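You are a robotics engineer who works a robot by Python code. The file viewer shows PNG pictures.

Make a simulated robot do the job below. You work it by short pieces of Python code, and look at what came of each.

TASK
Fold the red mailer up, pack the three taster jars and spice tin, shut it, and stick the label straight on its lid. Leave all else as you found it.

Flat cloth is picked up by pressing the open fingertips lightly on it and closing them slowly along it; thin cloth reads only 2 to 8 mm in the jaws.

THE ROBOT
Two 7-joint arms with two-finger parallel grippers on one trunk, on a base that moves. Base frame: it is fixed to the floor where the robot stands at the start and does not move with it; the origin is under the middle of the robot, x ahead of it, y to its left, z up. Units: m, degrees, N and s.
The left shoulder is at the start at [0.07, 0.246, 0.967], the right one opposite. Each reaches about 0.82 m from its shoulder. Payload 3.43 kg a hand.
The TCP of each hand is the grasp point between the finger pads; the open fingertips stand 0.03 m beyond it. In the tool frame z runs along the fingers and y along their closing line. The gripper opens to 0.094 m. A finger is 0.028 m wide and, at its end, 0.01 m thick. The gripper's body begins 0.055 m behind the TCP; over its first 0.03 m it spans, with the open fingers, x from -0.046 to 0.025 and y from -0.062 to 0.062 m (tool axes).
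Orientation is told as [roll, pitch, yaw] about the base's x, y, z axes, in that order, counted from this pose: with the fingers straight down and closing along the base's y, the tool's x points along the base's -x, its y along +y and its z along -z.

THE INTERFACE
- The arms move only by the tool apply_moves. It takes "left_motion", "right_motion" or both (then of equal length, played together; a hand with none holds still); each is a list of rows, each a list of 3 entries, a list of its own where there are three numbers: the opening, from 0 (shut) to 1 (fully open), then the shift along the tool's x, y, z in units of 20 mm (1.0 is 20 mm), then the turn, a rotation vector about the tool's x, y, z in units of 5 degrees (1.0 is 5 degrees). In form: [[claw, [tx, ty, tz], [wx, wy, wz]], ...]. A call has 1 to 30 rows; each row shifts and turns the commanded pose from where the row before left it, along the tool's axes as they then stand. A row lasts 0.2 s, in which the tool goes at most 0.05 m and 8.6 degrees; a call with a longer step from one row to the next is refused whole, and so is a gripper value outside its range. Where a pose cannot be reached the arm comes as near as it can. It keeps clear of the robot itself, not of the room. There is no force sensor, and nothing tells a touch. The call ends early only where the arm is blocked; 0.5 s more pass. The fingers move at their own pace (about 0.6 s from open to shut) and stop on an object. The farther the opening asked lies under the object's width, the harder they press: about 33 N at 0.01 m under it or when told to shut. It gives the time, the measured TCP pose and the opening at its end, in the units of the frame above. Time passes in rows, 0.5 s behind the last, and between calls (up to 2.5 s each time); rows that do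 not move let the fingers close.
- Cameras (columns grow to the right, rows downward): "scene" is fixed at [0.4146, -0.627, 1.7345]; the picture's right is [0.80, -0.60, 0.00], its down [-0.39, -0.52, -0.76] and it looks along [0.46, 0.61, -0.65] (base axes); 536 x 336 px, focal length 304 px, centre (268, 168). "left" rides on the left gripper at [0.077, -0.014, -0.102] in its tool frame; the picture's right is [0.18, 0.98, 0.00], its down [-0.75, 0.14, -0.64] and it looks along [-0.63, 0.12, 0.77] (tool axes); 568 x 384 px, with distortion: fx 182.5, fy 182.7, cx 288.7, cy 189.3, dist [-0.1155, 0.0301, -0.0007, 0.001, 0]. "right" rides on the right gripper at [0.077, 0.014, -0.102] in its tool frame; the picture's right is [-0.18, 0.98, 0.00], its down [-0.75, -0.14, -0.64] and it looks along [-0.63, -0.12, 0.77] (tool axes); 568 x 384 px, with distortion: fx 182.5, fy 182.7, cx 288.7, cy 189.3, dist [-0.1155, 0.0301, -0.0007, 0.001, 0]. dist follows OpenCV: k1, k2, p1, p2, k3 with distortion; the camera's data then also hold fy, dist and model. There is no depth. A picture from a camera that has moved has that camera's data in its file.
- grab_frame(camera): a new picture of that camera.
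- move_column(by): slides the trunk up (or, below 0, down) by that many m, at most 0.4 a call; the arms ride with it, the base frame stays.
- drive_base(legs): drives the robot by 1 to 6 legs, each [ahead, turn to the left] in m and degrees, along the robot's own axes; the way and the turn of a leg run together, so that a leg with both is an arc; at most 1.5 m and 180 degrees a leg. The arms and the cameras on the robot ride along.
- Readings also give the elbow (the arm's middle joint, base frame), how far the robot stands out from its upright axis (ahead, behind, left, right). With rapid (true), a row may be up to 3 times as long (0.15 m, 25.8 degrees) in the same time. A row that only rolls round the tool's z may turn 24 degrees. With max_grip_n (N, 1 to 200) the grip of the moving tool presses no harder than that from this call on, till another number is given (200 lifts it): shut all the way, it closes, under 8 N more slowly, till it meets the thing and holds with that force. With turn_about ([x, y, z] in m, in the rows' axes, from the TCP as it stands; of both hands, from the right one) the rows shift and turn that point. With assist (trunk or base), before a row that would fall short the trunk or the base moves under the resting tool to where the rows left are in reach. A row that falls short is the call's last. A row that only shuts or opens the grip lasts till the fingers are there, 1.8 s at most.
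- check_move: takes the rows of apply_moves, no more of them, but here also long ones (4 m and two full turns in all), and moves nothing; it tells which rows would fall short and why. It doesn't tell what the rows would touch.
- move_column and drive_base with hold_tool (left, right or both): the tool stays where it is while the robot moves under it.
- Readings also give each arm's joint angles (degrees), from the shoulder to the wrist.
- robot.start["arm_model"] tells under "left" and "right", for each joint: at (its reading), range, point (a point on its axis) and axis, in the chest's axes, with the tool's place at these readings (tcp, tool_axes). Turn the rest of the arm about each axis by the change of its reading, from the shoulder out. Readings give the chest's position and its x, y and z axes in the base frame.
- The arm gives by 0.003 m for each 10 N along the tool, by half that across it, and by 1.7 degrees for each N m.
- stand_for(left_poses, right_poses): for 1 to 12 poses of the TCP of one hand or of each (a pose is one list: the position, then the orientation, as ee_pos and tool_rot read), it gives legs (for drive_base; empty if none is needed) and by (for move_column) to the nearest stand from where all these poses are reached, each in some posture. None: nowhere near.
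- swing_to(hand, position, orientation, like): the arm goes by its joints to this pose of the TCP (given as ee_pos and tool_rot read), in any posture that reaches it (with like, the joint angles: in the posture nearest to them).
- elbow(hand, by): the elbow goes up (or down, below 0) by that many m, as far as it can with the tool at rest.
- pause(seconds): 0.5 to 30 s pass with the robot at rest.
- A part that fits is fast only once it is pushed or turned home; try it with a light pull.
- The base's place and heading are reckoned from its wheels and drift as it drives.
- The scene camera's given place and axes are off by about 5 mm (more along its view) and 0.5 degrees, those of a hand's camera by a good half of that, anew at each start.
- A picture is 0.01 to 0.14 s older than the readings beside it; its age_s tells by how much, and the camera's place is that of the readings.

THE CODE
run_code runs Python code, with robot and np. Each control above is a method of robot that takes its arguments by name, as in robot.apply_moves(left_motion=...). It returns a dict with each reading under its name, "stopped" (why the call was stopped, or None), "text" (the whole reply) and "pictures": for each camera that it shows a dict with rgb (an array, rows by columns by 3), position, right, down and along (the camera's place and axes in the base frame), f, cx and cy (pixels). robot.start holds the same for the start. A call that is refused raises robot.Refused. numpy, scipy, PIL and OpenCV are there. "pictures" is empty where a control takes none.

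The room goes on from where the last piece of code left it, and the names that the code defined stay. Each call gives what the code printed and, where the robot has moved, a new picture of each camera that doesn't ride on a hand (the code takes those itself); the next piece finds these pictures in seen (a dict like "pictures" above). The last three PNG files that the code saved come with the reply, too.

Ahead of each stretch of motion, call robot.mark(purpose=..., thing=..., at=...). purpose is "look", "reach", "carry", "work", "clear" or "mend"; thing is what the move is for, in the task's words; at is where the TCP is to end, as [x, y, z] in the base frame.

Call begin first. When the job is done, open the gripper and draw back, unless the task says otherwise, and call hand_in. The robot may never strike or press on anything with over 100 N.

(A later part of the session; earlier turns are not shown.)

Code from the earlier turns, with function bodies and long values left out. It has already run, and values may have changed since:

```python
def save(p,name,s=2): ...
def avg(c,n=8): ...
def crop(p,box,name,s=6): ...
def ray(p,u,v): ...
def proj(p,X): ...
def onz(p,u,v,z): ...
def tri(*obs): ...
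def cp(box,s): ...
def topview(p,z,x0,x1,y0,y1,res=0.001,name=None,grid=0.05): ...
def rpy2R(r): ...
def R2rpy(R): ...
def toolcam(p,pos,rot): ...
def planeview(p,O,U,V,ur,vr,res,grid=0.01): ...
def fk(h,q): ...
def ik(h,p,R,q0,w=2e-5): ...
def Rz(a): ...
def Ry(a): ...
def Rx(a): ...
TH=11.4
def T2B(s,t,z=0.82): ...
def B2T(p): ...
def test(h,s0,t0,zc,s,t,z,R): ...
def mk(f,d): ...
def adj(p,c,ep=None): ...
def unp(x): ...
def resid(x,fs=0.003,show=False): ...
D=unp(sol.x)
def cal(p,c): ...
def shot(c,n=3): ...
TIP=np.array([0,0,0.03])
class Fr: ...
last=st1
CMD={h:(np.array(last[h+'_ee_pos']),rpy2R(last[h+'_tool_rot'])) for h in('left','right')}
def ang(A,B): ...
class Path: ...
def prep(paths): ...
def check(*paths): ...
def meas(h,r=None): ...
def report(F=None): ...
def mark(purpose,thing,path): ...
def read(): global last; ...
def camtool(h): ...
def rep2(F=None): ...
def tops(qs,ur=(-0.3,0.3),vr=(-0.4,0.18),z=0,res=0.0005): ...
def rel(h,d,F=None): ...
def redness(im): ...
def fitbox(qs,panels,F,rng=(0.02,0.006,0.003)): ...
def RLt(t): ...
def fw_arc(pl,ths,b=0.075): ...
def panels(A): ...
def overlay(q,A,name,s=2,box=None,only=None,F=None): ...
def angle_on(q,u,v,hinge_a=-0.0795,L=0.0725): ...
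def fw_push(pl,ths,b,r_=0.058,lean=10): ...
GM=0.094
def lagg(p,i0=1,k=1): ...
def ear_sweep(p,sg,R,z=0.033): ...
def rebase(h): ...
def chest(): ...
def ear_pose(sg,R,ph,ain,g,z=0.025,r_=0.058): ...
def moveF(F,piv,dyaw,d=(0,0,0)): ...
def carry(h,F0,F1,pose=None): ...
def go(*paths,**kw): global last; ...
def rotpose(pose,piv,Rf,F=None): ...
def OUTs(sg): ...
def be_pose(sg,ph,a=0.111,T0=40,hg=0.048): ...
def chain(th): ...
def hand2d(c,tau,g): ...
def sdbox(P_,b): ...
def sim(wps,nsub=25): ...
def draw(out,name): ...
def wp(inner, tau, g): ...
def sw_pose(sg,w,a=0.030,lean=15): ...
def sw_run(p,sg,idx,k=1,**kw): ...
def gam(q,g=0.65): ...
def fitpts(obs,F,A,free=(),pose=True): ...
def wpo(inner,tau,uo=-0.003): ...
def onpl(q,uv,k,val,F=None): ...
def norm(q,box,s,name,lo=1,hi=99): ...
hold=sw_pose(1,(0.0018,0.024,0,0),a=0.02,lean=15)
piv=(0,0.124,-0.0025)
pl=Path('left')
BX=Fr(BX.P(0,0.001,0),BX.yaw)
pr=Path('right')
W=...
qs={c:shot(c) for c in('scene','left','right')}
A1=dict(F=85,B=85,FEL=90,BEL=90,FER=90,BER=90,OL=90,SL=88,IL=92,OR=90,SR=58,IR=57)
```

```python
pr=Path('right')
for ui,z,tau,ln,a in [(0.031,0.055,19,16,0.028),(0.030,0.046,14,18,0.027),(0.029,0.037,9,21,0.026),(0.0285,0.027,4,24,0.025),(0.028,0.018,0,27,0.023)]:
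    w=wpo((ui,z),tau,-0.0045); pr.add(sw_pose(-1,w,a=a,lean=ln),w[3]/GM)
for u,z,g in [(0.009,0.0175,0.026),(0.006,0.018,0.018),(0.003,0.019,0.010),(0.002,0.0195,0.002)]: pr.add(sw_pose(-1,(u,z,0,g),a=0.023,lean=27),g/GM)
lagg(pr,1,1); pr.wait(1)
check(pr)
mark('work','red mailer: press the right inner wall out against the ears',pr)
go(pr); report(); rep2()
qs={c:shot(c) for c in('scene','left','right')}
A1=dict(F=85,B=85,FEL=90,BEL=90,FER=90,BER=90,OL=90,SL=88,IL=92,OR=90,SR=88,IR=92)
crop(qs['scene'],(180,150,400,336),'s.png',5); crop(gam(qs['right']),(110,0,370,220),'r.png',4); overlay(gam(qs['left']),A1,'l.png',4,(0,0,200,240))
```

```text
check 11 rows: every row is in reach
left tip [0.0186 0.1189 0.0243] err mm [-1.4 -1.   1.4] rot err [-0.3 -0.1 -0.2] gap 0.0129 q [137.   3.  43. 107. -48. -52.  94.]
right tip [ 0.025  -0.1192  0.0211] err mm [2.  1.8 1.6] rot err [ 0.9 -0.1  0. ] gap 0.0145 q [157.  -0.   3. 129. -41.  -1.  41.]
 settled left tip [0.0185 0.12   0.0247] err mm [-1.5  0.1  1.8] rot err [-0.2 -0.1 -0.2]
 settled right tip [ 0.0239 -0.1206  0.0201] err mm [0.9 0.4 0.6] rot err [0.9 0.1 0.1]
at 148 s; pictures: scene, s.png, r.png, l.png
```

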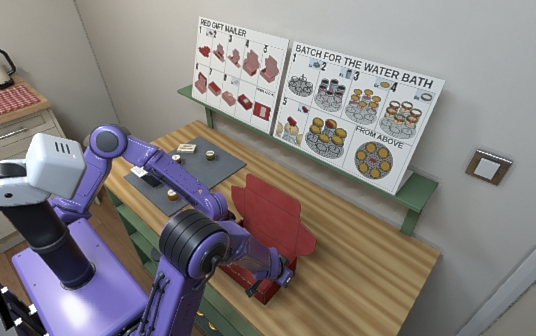

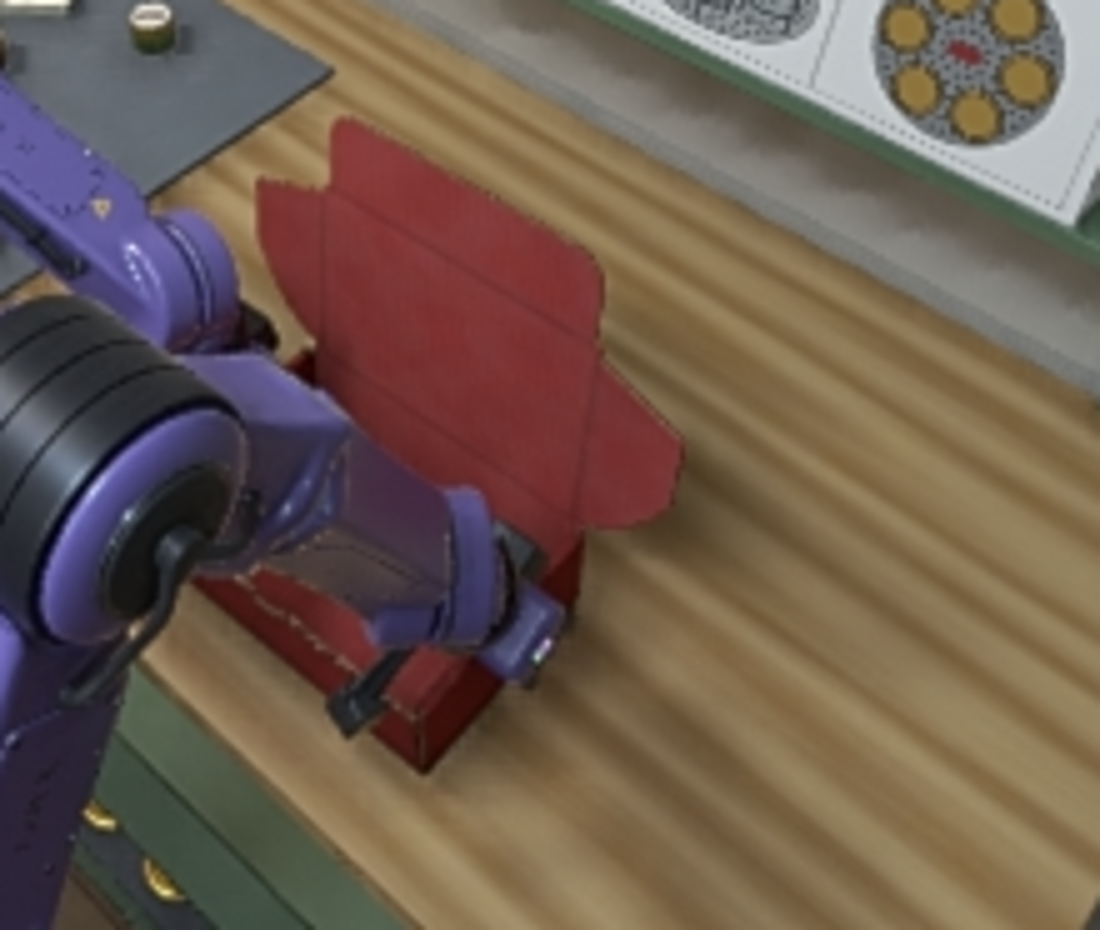

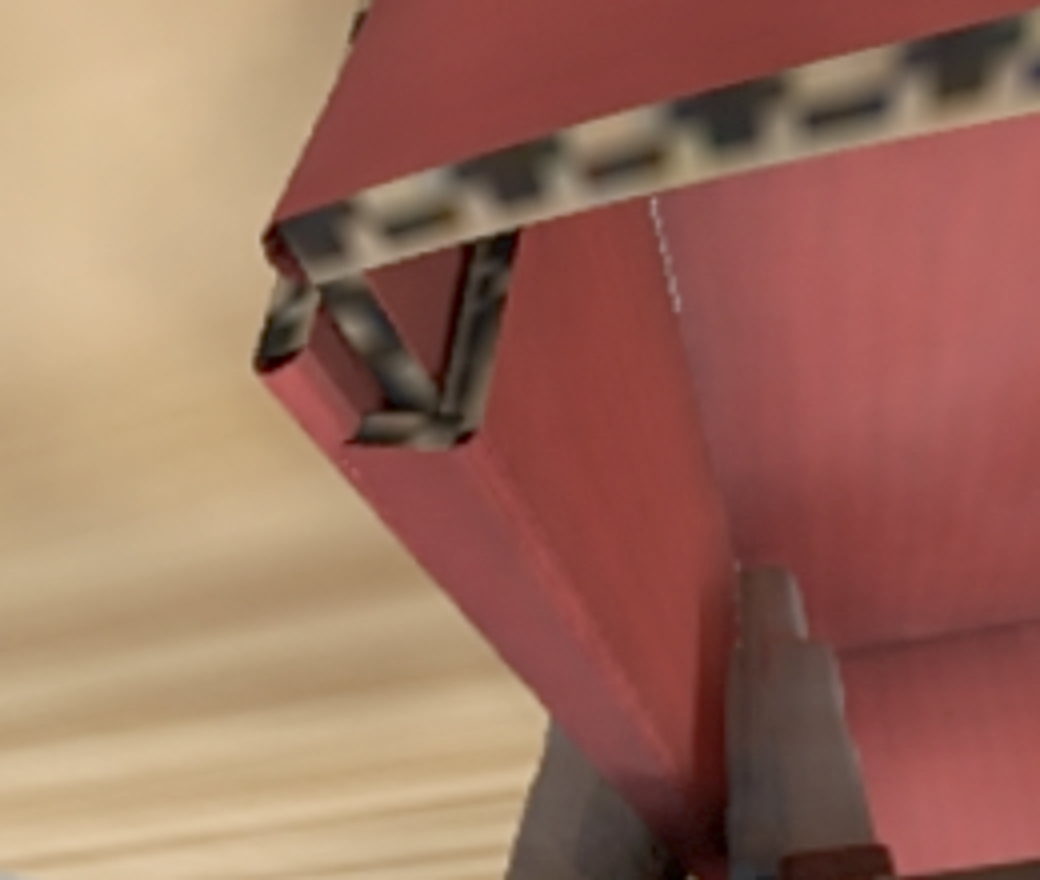

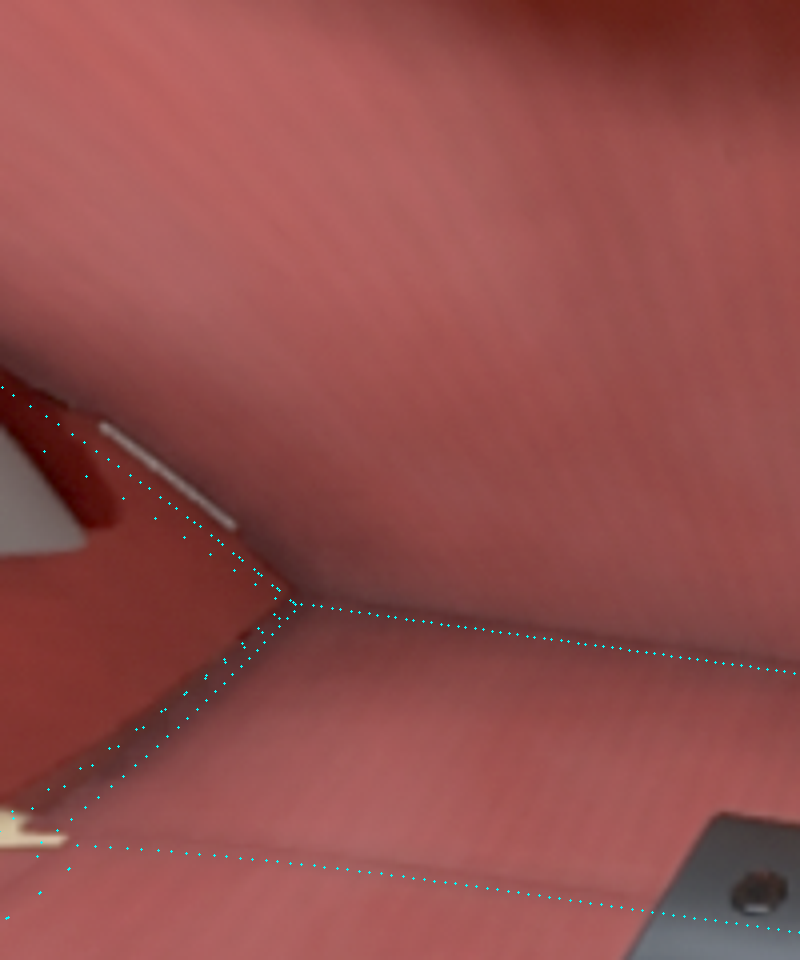

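```python
c=cp((110,0),4); q=qs['right']
print('cam',BX.inv(q['position']))
for uv in[(652,198),(680,310),(737,567),(840,658),(1039,621)]: print(uv,(onpl(q,c(*uv),2,0.001)*1000).round(1))
for uv in[(255,362),(305,348),(347,440),(478,435)]: print(uv,(onpl(q,c(*uv),2,0.074)*1000).round(1))
c=cp((0,0),4); q=qs['left']
for uv in[(102,425),(237,527),(297,598)]: print(uv,(onpl(q,c(*uv),2,0.001)*1000).round(1))
norm(qs['right'],(240,30,320,160),8,'a.png',0.1,99.9); norm(qs['left'],(0,80,90,170),10,'b.png',0.1,99.9)
print(last['right_elbow'],last['left_elbow'])
```

```text
cam [-0.1008 -0.1047  0.1005]
(652, 198) [ -50.2 -111.8    1. ]
(680, 310) [ -34.1 -111.7    1. ]
(737, 567) [  27.4 -112.4    1. ]
(840, 658) [ 74.3 -90.8   1. ]
(1039, 621) [ 72.3 -37.3   1. ]
(255, 362) [ -85.6 -123.2   74. ]
(305, 348) [ -85.6 -121.    74. ]
(347, 440) [ -81.1 -122.1   74. ]
(478, 435) [ -79.6 -116.5   74. ]
(102, 425) [  26.7 -113.     1. ]
(237, 527) [  51.  -112.1    1. ]
(297, 598) [  75.8 -118.6    1. ]
[0.4914, -0.2974, 1.3238] [0.4673, 0.1924, 1.2646]
at 148 s; pictures: a.png, b.png
```

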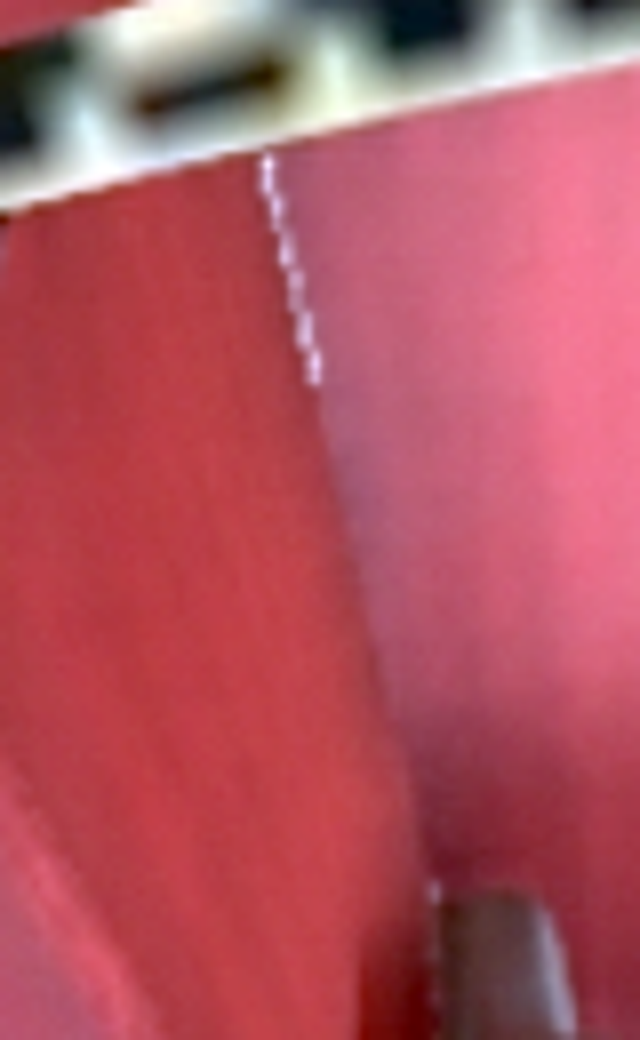

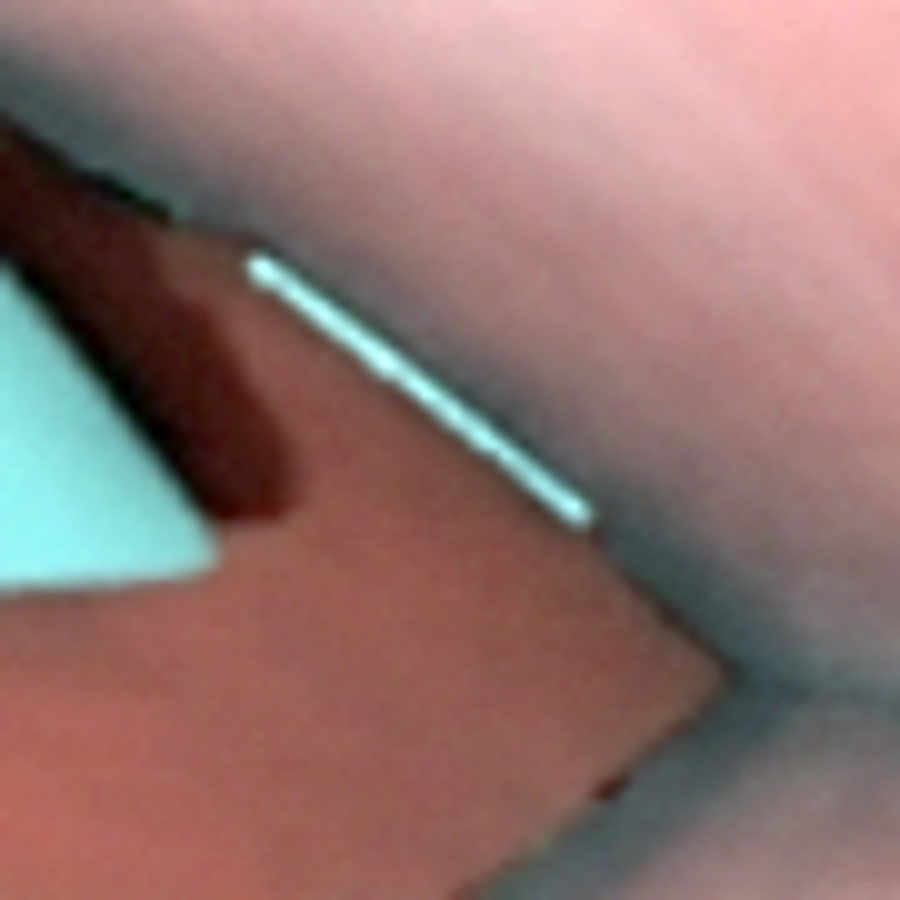

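```python
pr=Path('right')
for u,z,g in [(0.003,0.0185,0.018),(0.003,0.0185,0.018),(0.002,0.0195,0.0),(0.002,0.0195,0.0)]: pr.add(sw_pose(-1,(u,z,0,g),a=0.023,lean=27),g/GM)
mark('work','red mailer: press the right inner wall out against the ears',pr)
go(pr); report(); rep2()
qs={c:shot(c) for c in('left','right')}
crop(gam(qs['right']),(110,0,370,220),'r.png',4);norm(qs['left'],(0,80,90,170),10,'b.png',0.1,99.9)
```

```text
left tip [0.0191 0.1189 0.0244] err mm [-0.9 -1.   1.4] rot err [-0.2 -0.2 -0.3] gap 0.0129 q [137.   3.  43. 107. -48. -52.  94.]
right tip [ 0.0239 -0.12    0.018 ] err mm [ 0.9  1.  -1.5] rot err [ 0.   0.1 -0.1] gap 0.0128 q [156.  -2.   3. 129. -40.  -0.  42.]
 settled left tip [0.0189 0.1199 0.0247] err mm [-1.1  0.   1.7] rot err [-0.2 -0.2 -0.3]
 settled right tip [ 0.0235 -0.1219  0.0189] err mm [ 0.5 -0.9 -0.6] rot err [ 0.   0.1 -0.1]
at 149 s; pictures: scene, r.png, b.png
```

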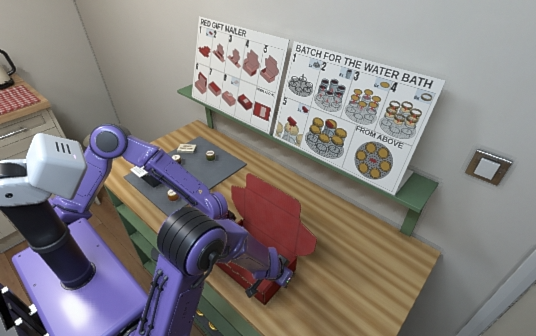

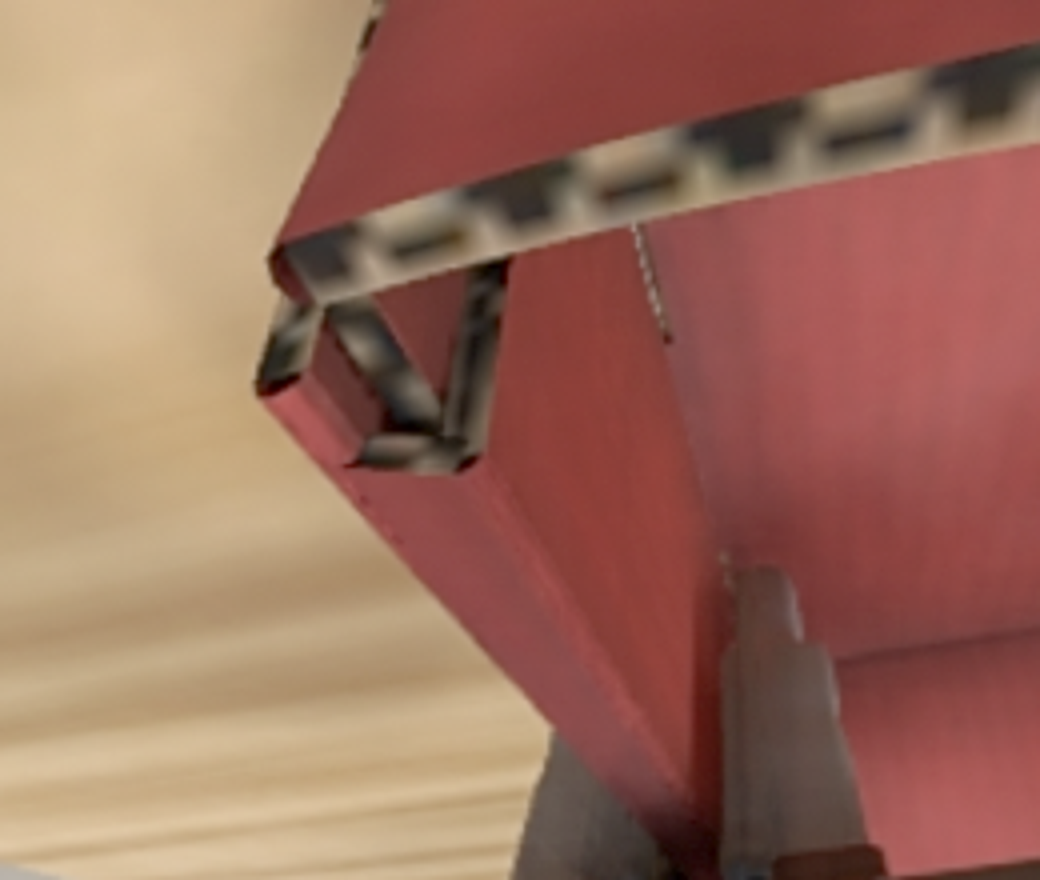

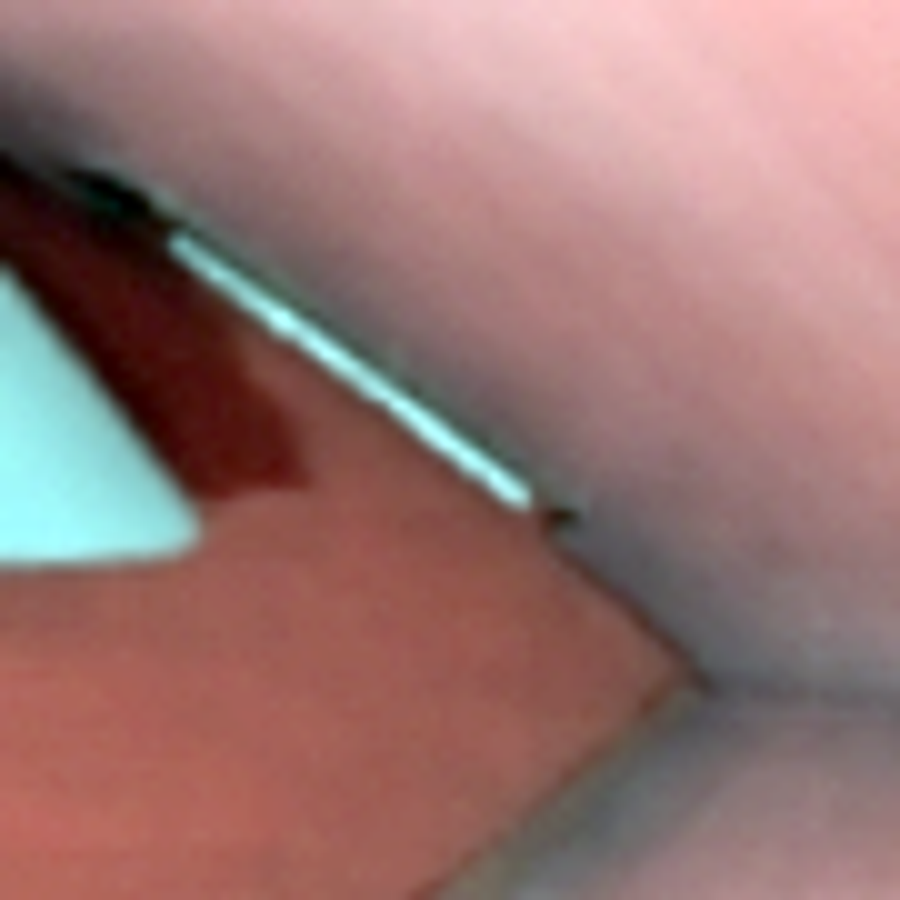

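```python
pr=Path('right')
for u,z,g in [(0.002,0.0185,0.0095),(0.002,0.014,0.0095),(0.002,0.009,0.0095),(0.002,0.004,0.0095),(0.002,0.001,0.0095)]: pr.add(sw_pose(-1,(u,z,0,g),a=0.023,lean=27),g/GM)
mark('work','red mailer: press the top of the right wall down so its tabs click',pr)
go(pr); report(); rep2()
qs={c:shot(c) for c in('scene','left','right')}
crop(gam(qs['right']),(110,0,370,220),'r.png',4);norm(qs['left'],(0,80,90,170),10,'b.png',0.1,99.9); save(gam(qs['right']),'r2.png',2)
```

```text
left tip [0.0189 0.1191 0.0243] err mm [-1.1 -0.8  1.4] rot err [-0.4 -0.2 -0.3] gap 0.0129 q [137.   3.  43. 107. -48. -52.  94.]
right tip [ 0.0249 -0.1205  0.0106] err mm [1.9 0.5 9.6] rot err [-0.3 -0.2 -0.3] gap 0.0138 q [154.  -4.   2. 129. -40.   2.  41.]
 settled left tip [0.0188 0.1202 0.0247] err mm [-1.2  0.3  1.7] rot err [-0.3 -0.1 -0.2]
 settled right tip [ 0.0246 -0.1206  0.0093] err mm [1.6 0.4 8.3] rot err [-0.2 -0.2  0. ]
at 150 s; pictures: scene, r.png, b.png, r2.png
```

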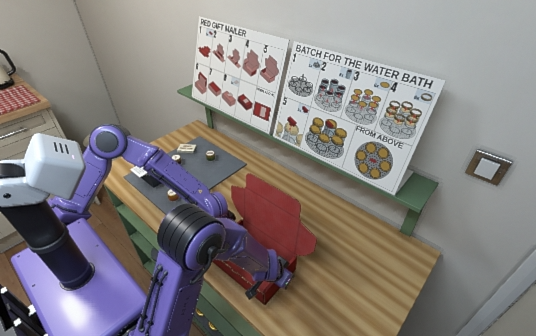

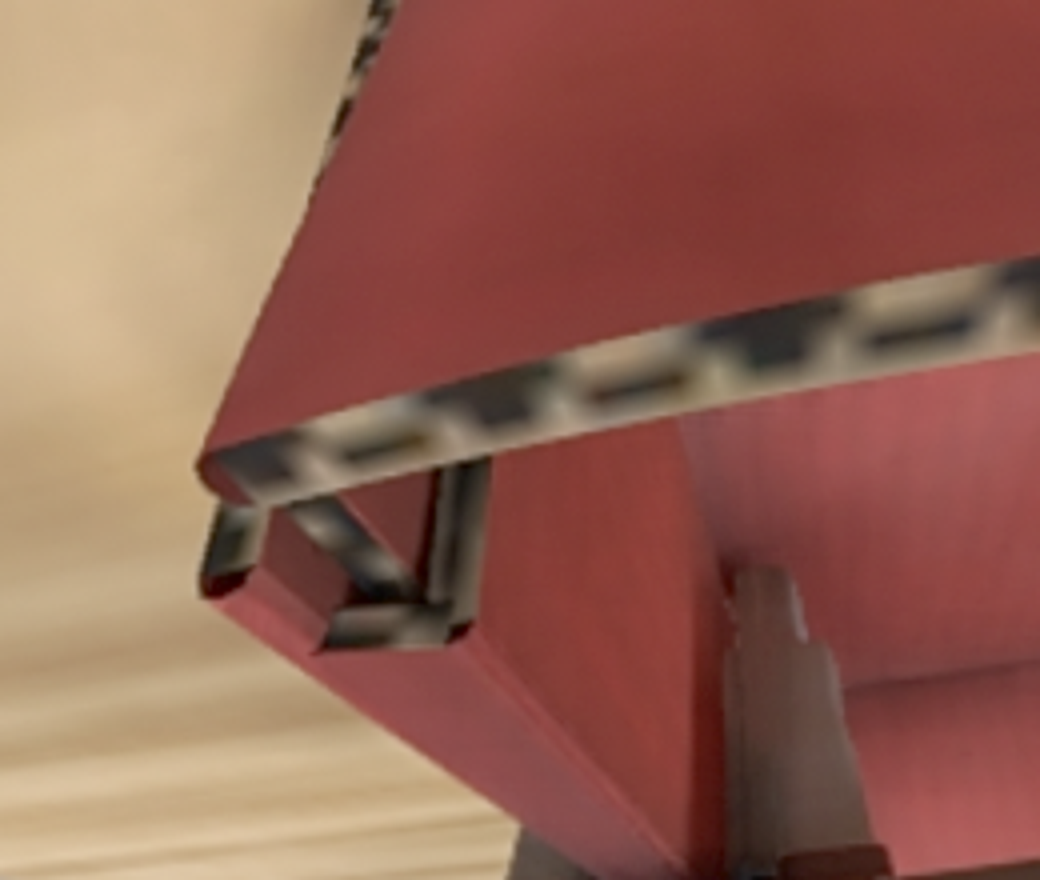

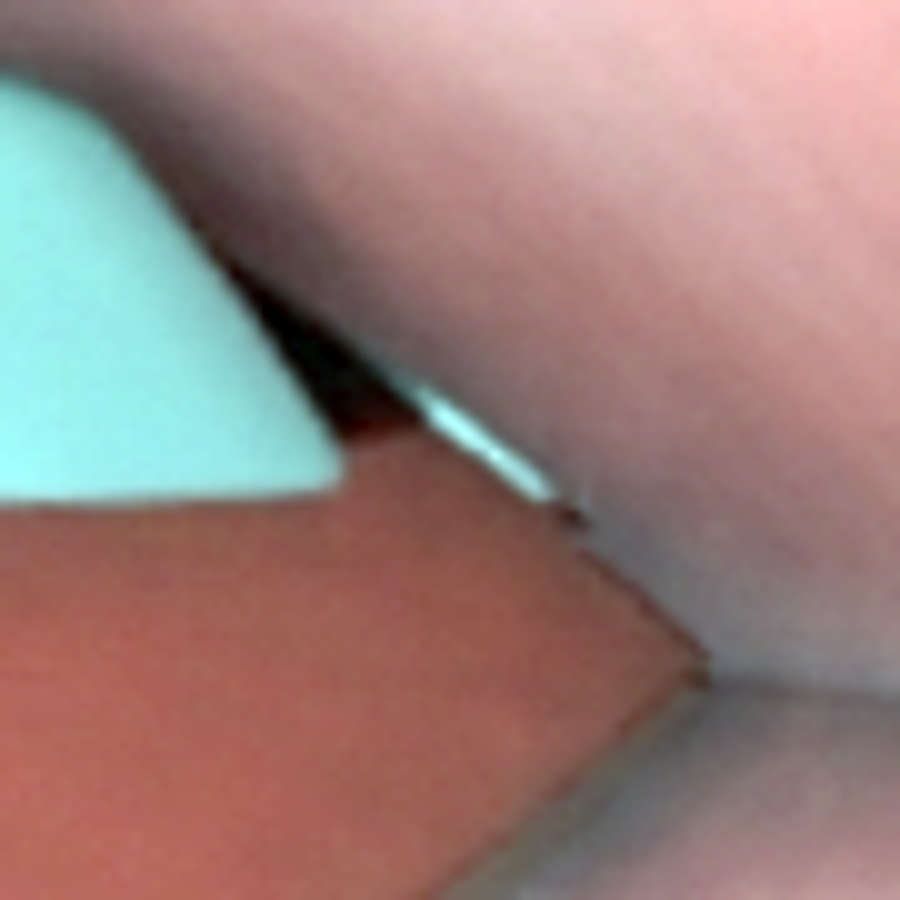

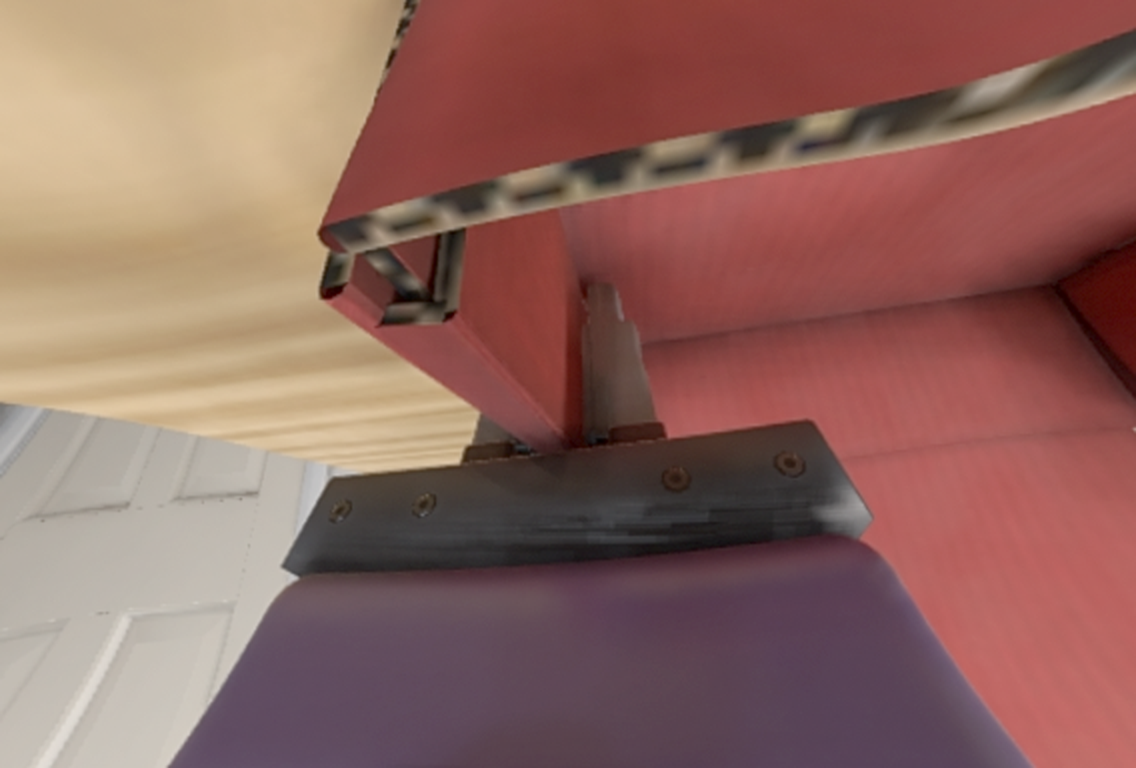

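```python
pr=Path('right')
for u,z,g,ln in [(0.002,0.010,0.028,27),(0.002,0.020,0.028,25),(0.002,0.032,0.028,21)]:
    pr.add(sw_pose(-1,(u,z,0,g),a=0.023,lean=ln),g/GM)
mark('clear','red mailer: let go of the right wall and see that it holds',pr)
go(pr); report(); rep2()
qs={c:shot(c) for c in('scene','left','right')}
crop(gam(qs['right']),(110,0,370,220),'r.png',4);norm(qs['left'],(0,80,90,170),10,'b.png',0.1,99.9); save(gam(qs['right']),'r2.png',2)
```

```text
left tip [0.019  0.1192 0.0243] err mm [-1.  -0.7  1.3] rot err [-0.2 -0.2 -0.5] gap 0.0129 q [137.   3.  43. 107. -48. -52.  94.]
right tip [ 0.0251 -0.1195  0.0332] err mm [2.1 1.5 1.2] rot err [ 0.  -0.2  0.4] gap 0.028 q [157.   8.   7. 125. -37. -17.  41.]
 settled left tip [0.0189 0.1202 0.0246] err mm [-1.1  0.3  1.7] rot err [-0.2 -0.1 -0.3]
 settled right tip [ 0.025  -0.1205  0.0331] err mm [2.  0.5 1.1] rot err [ 0.  -0.3  0.3]
at 152 s; pictures: scene, r.png, b.png, r2.png
```

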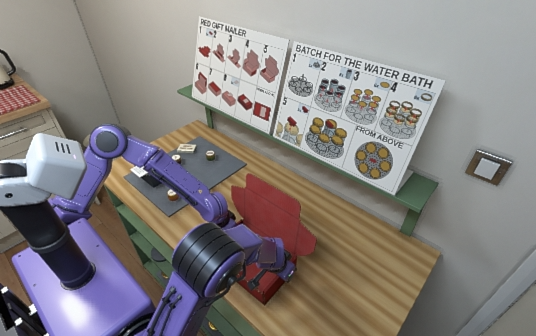

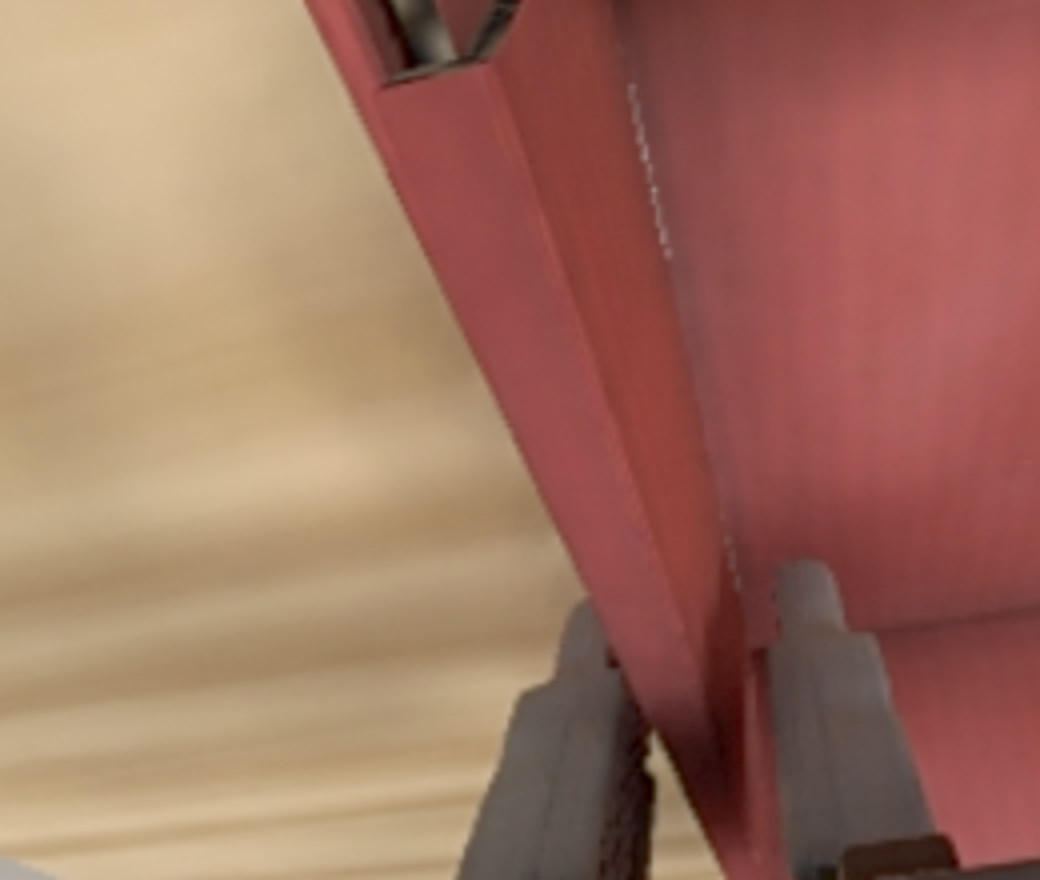

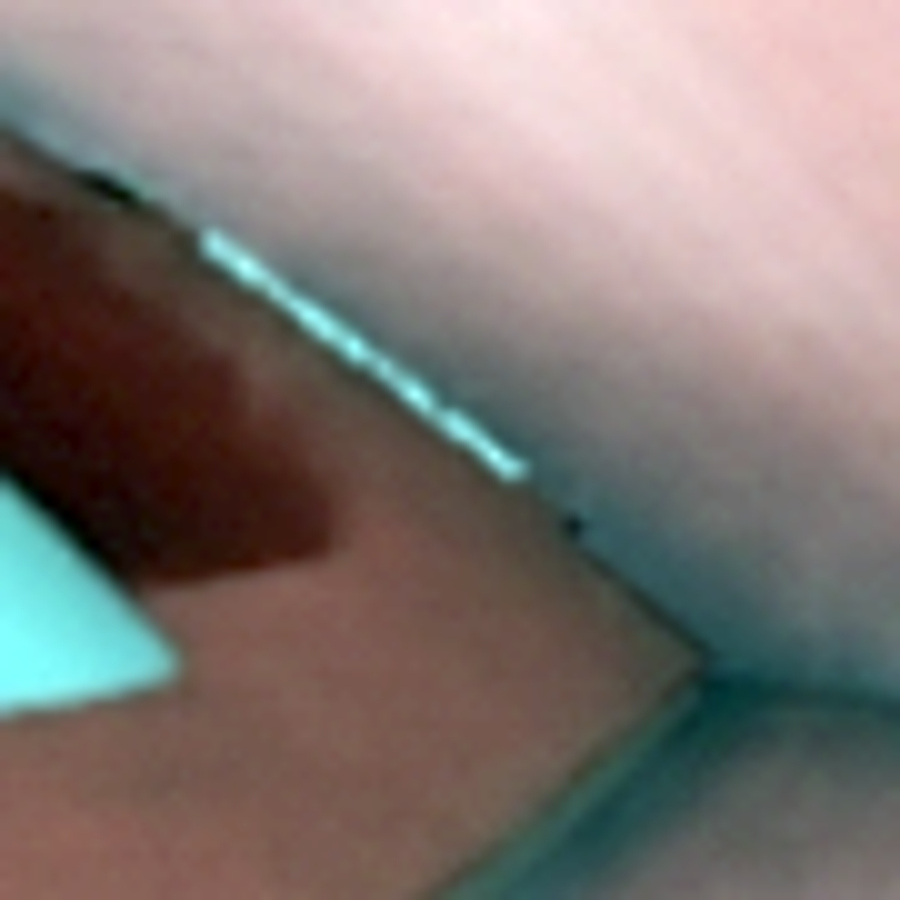

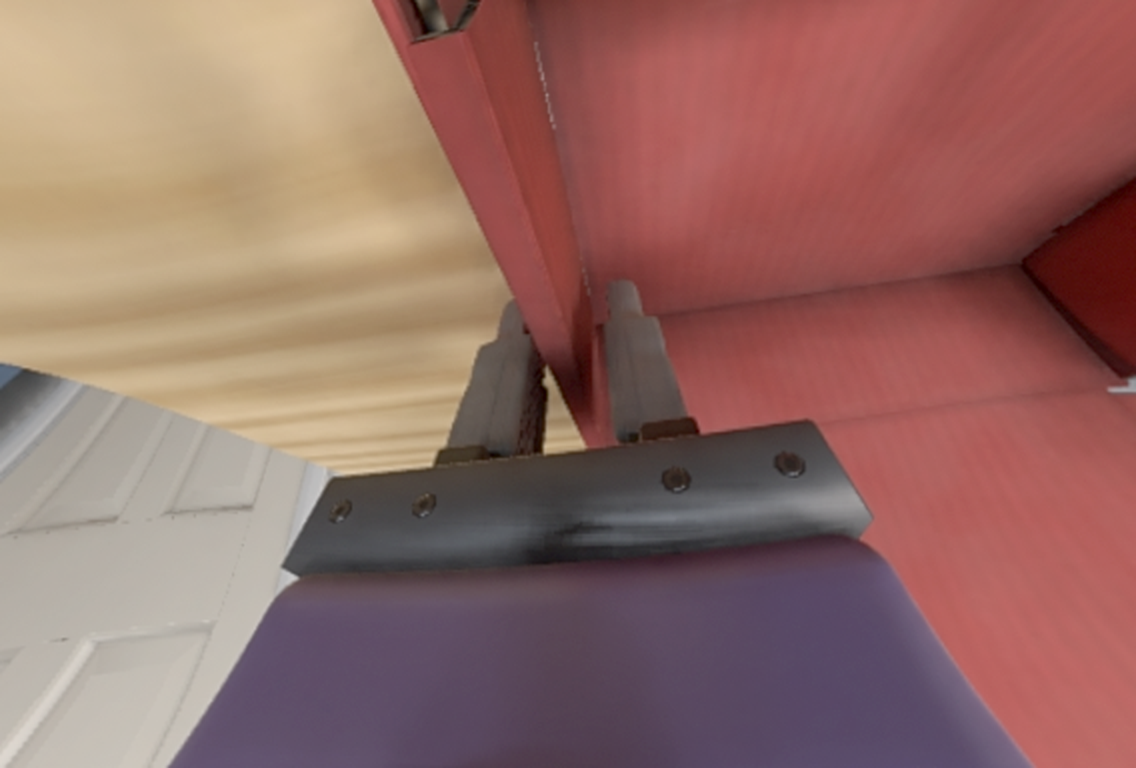

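```python
def Rflap(sg,rho,tau=40,lean=5): return Rx(-sg*tau)@Ry(-lean)@Rz(-sg*rho)
for sg in(1,-1):
    x=(Rflap(sg,40)@np.array([1,0,0])); print(sg,'bar dir',x.round(2),'gamma',np.degrees(np.arctan2(-sg*x[1],x[0])).round(1))
TF=Fr(T2B(0,0,0),TH)
print(TF.inv(D['orange']) if 'orange' in D else D)
rebase('right')
pr=Path('right')
pr.to(BX.pose((0.080,-0.215,0.185),Rflap(-1,40)),0.0,via=[BX.P(0.018,-0.121,0.12),BX.P(0.015,-0.13,0.16),BX.P(0.03,-0.235,0.175)],rf=(0.3,1),gf=(0.45,0.75))
pl=Path('left')
pl.add((CMD['left'][0],CMD['left'][1]),0.032/GM); pl.wait(1)
pl.to(TF.pose((0.132,0.214,0.925),Rz(8)@Ry(-12)),0.078/GM,via=[BX.P(0.012,0.121,0.13),BX.P(0.0,0.16,0.16),TF.P(0.125,0.19,0.99)],gf=(0.35,0.8))
for p in(pl,pr):
    for i,(pp,R,g) in enumerate(p.pts): print(p.h,i,BX.inv(pp+R@TIP).round(3),round(g*GM,3))
check(pl,pr)
```

```text
1 bar dir [ 0.76 -0.45  0.46] gamma 30.5
-1 bar dir [0.76 0.45 0.46] gamma 30.5
[0.1386 0.2183 0.8742]
left 0 [0.02  0.12  0.023] 0.0
left 1 [0.02  0.12  0.023] 0.032
left 2 [0.02  0.12  0.023] 0.032
left 3 [0.018 0.121 0.042] 0.032
left 4 [0.016 0.124 0.064] 0.032
left 5 [0.014 0.133 0.088] 0.032
left 6 [0.01 0.15 0.11] 0.032
left 7 [0.007 0.176 0.126] 0.032
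left 8 [0.005 0.206 0.137] 0.035
left 9 [0.003 0.238 0.143] 0.043
left 10 [0.002 0.271 0.146] 0.051
left 11 [0.001 0.304 0.147] 0.06
left 12 [0.    0.336 0.146] 0.067
left 13 [0.    0.367 0.142] 0.075
left 14 [0.    0.394 0.136] 0.078
left 15 [0.001 0.419 0.128] 0.078
left 16 [0.002 0.438 0.117] 0.078
left 17 [0.004 0.449 0.102] 0.078
right 0 [ 0.025 -0.12   0.033] 0.028
right 1 [ 0.024 -0.12   0.045] 0.028
right 2 [ 0.023 -0.121  0.059] 0.028
right 3 [ 0.022 -0.122  0.076] 0.028
right 4 [ 0.021 -0.126  0.094] 0.028
right 5 [ 0.02  -0.132  0.113] 0.028
right 6 [ 0.021 -0.142  0.13 ] 0.028
right 7 [ 0.024 -0.156  0.145] 0.019
right 8 [ 0.028 -0.172  0.157] 0.011
right 9 [ 0.035 -0.188  0.166] 0.002
right 10 [ 0.044 -0.203  0.173] 0.0
right 11 [ 0.055 -0.214  0.178] 0.0
right 12 [ 0.069 -0.217  0.182] 0.0
right 13 [ 0.08  -0.215  0.185] 0.0
check 17 rows: every row is in reach
at 152 s; pictures: scene
```

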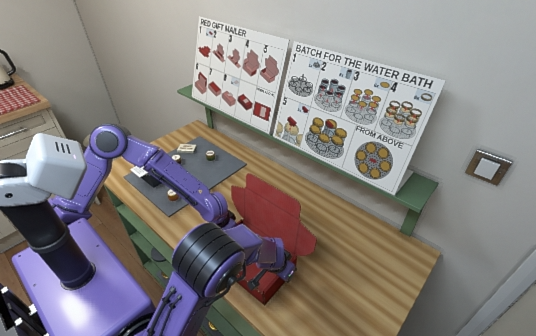

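```python
pl=Path('left')
pl.add((CMD['left'][0],CMD['left'][1]),0.034/GM); pl.wait(1)
pl.to(TF.pose((0.132,0.214,0.925),Rz(8)@Ry(-12)),0.078/GM,via=[BX.P(0.012,0.120,0.13),BX.P(0.008,0.120,0.15),BX.P(0.0,0.17,0.16),TF.P(0.125,0.19,0.99)],gf=(0.35,0.8))
for i,(pp,R,g) in enumerate(pl.pts[:8]): print(i,BX.inv(pp+R@TIP).round(3),round(g*GM,3))
mark('reach','taster jar (orange)',pl)
go(pl,pr); report(TF); rep2(TF)
qs={c:shot(c) for c in('scene','left','right')}
save(qs['left'],'l.png',2); save(gam(qs['right']),'r.png',2); crop(qs['scene'],(120,110,400,336),'s.png',4)
```

```text
0 [0.02  0.12  0.023] 0.0
1 [0.02  0.12  0.023] 0.034
2 [0.02  0.12  0.023] 0.034
3 [0.018 0.12  0.043] 0.034
4 [0.017 0.12  0.066] 0.034
5 [0.014 0.123 0.093] 0.034
6 [0.01  0.134 0.121] 0.034
7 [0.007 0.16  0.139] 0.034
left tip [0.1312 0.2153 0.9231] err mm [-0.8  1.3 -1.9] rot err [-0.1 -0.  -0.1] gap 0.078 q [ 152.   81.   38.  124.  -55. -102.   80.]
right tip [ 0.2333 -0.4472  1.0074] err mm [-0.7 -0.2 -0.6] rot err [ 0.1  0.  -0.2] gap 0.0 q [141.  55.  32.  78.   7. -93. -12.]
 settled left tip [0.131  0.2162 0.9238] err mm [-1.   2.2 -1.2] rot err [-0.1  0.  -0. ]
 settled right tip [ 0.2331 -0.4482  1.0073] err mm [-0.9 -1.2 -0.7] rot err [ 0.1  0.  -0.2]
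at 156 s; pictures: scene, l.png, r.png, s.png
```

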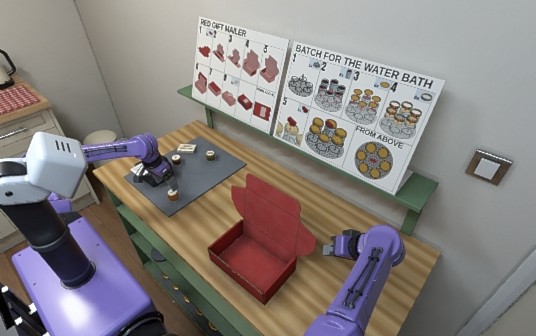

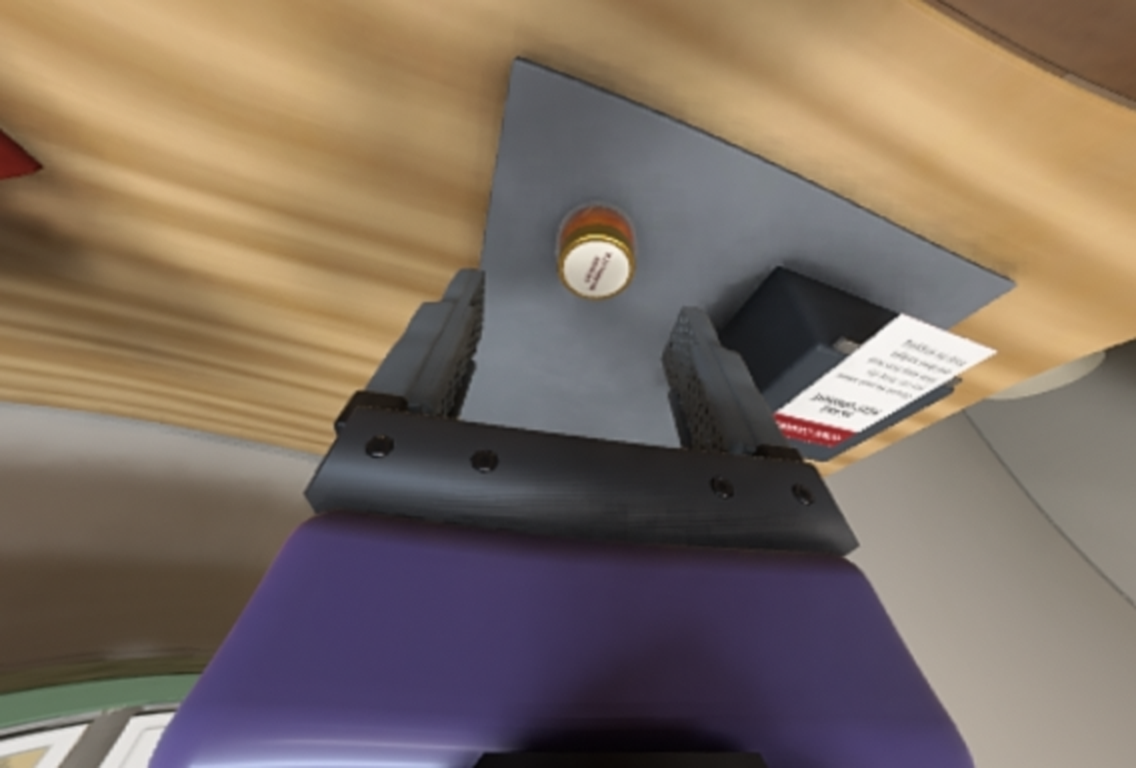

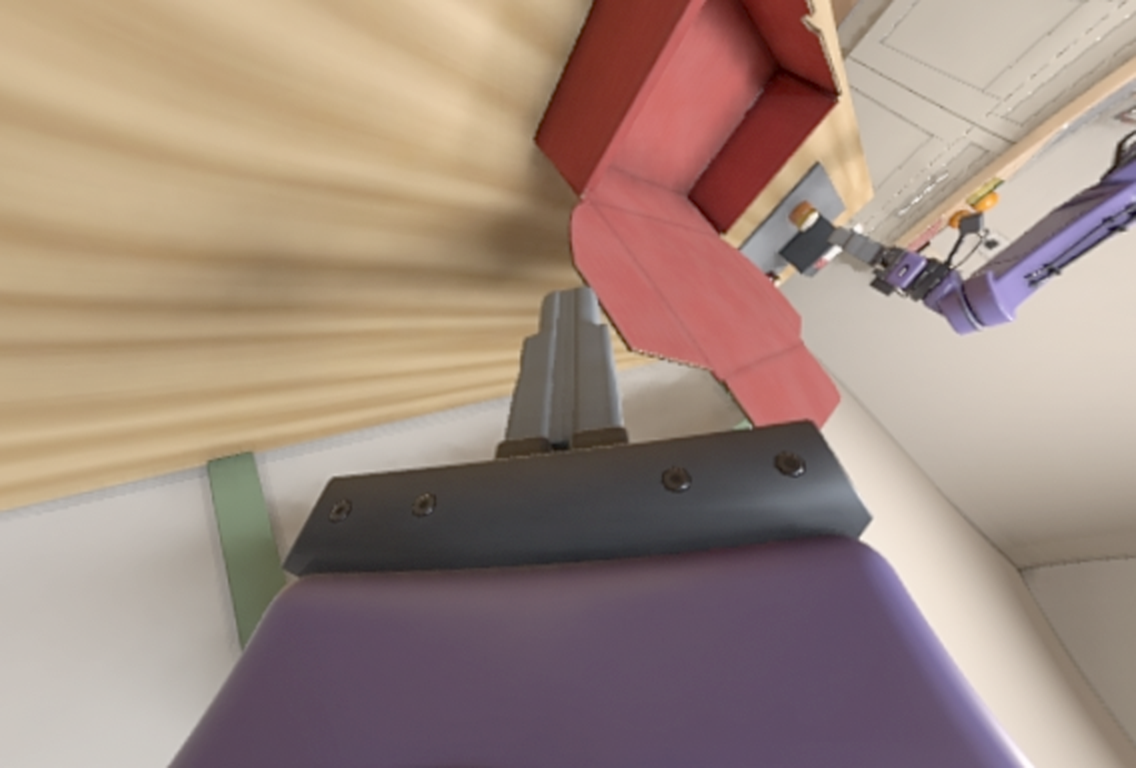

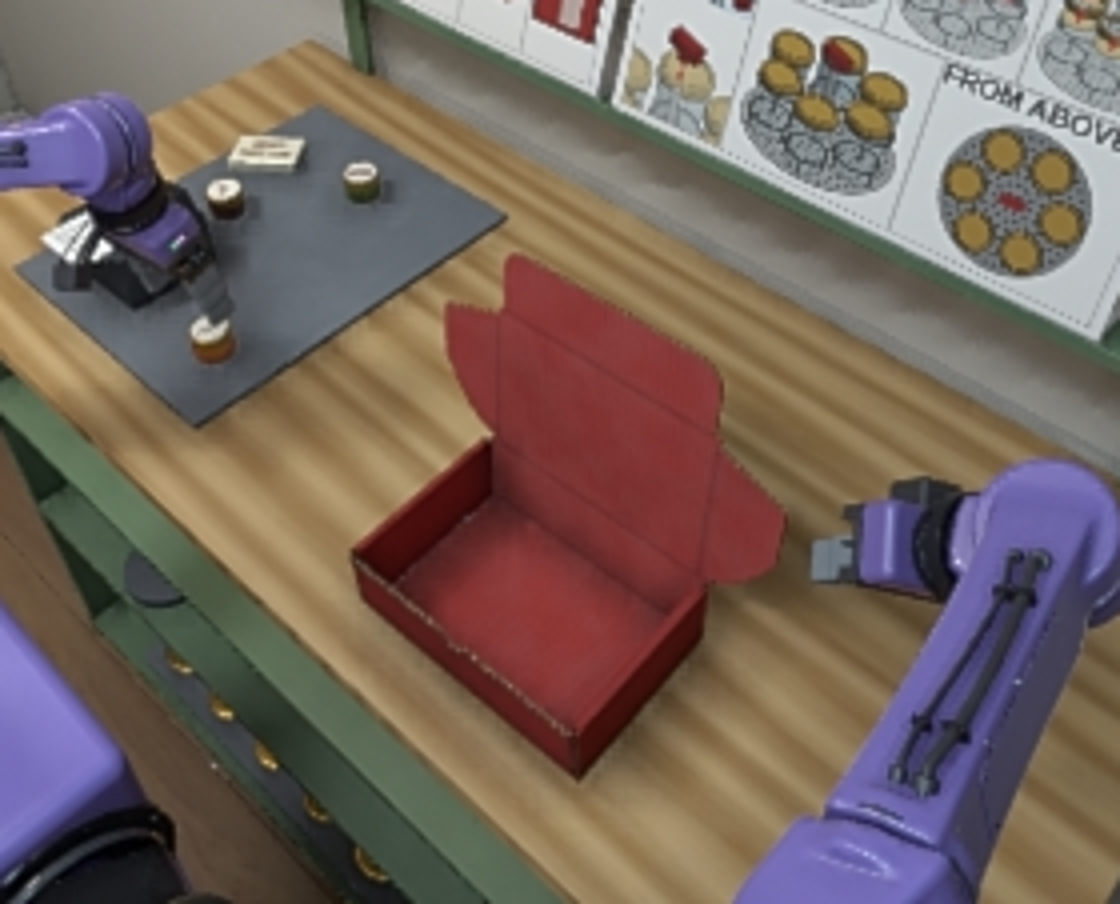

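```python
print(last['left_elbow'],TF.inv(np.array(last['left_elbow'])))
crop(qs['left'],(260,85,340,165),'a.png',10); crop(qs['scene'],(150,130,230,210),'b.png',12)
A1=dict(F=85,B=85.5,FEL=90,BEL=90,FER=90,BER=90,OL=90,SL=88,IL=92,OR=90,SR=88,IR=92)
overlay(gam(qs['right']),A1,'r.png',4,(250,0,440,230),only=['base','F','B','L','T','DL','DR','OL','OR'])
q_or=qs
```

```text
[0.2546, 0.443, 1.1162] [-0.1904  0.3985  1.1162]
at 156 s; pictures: a.png, b.png, r.png
```

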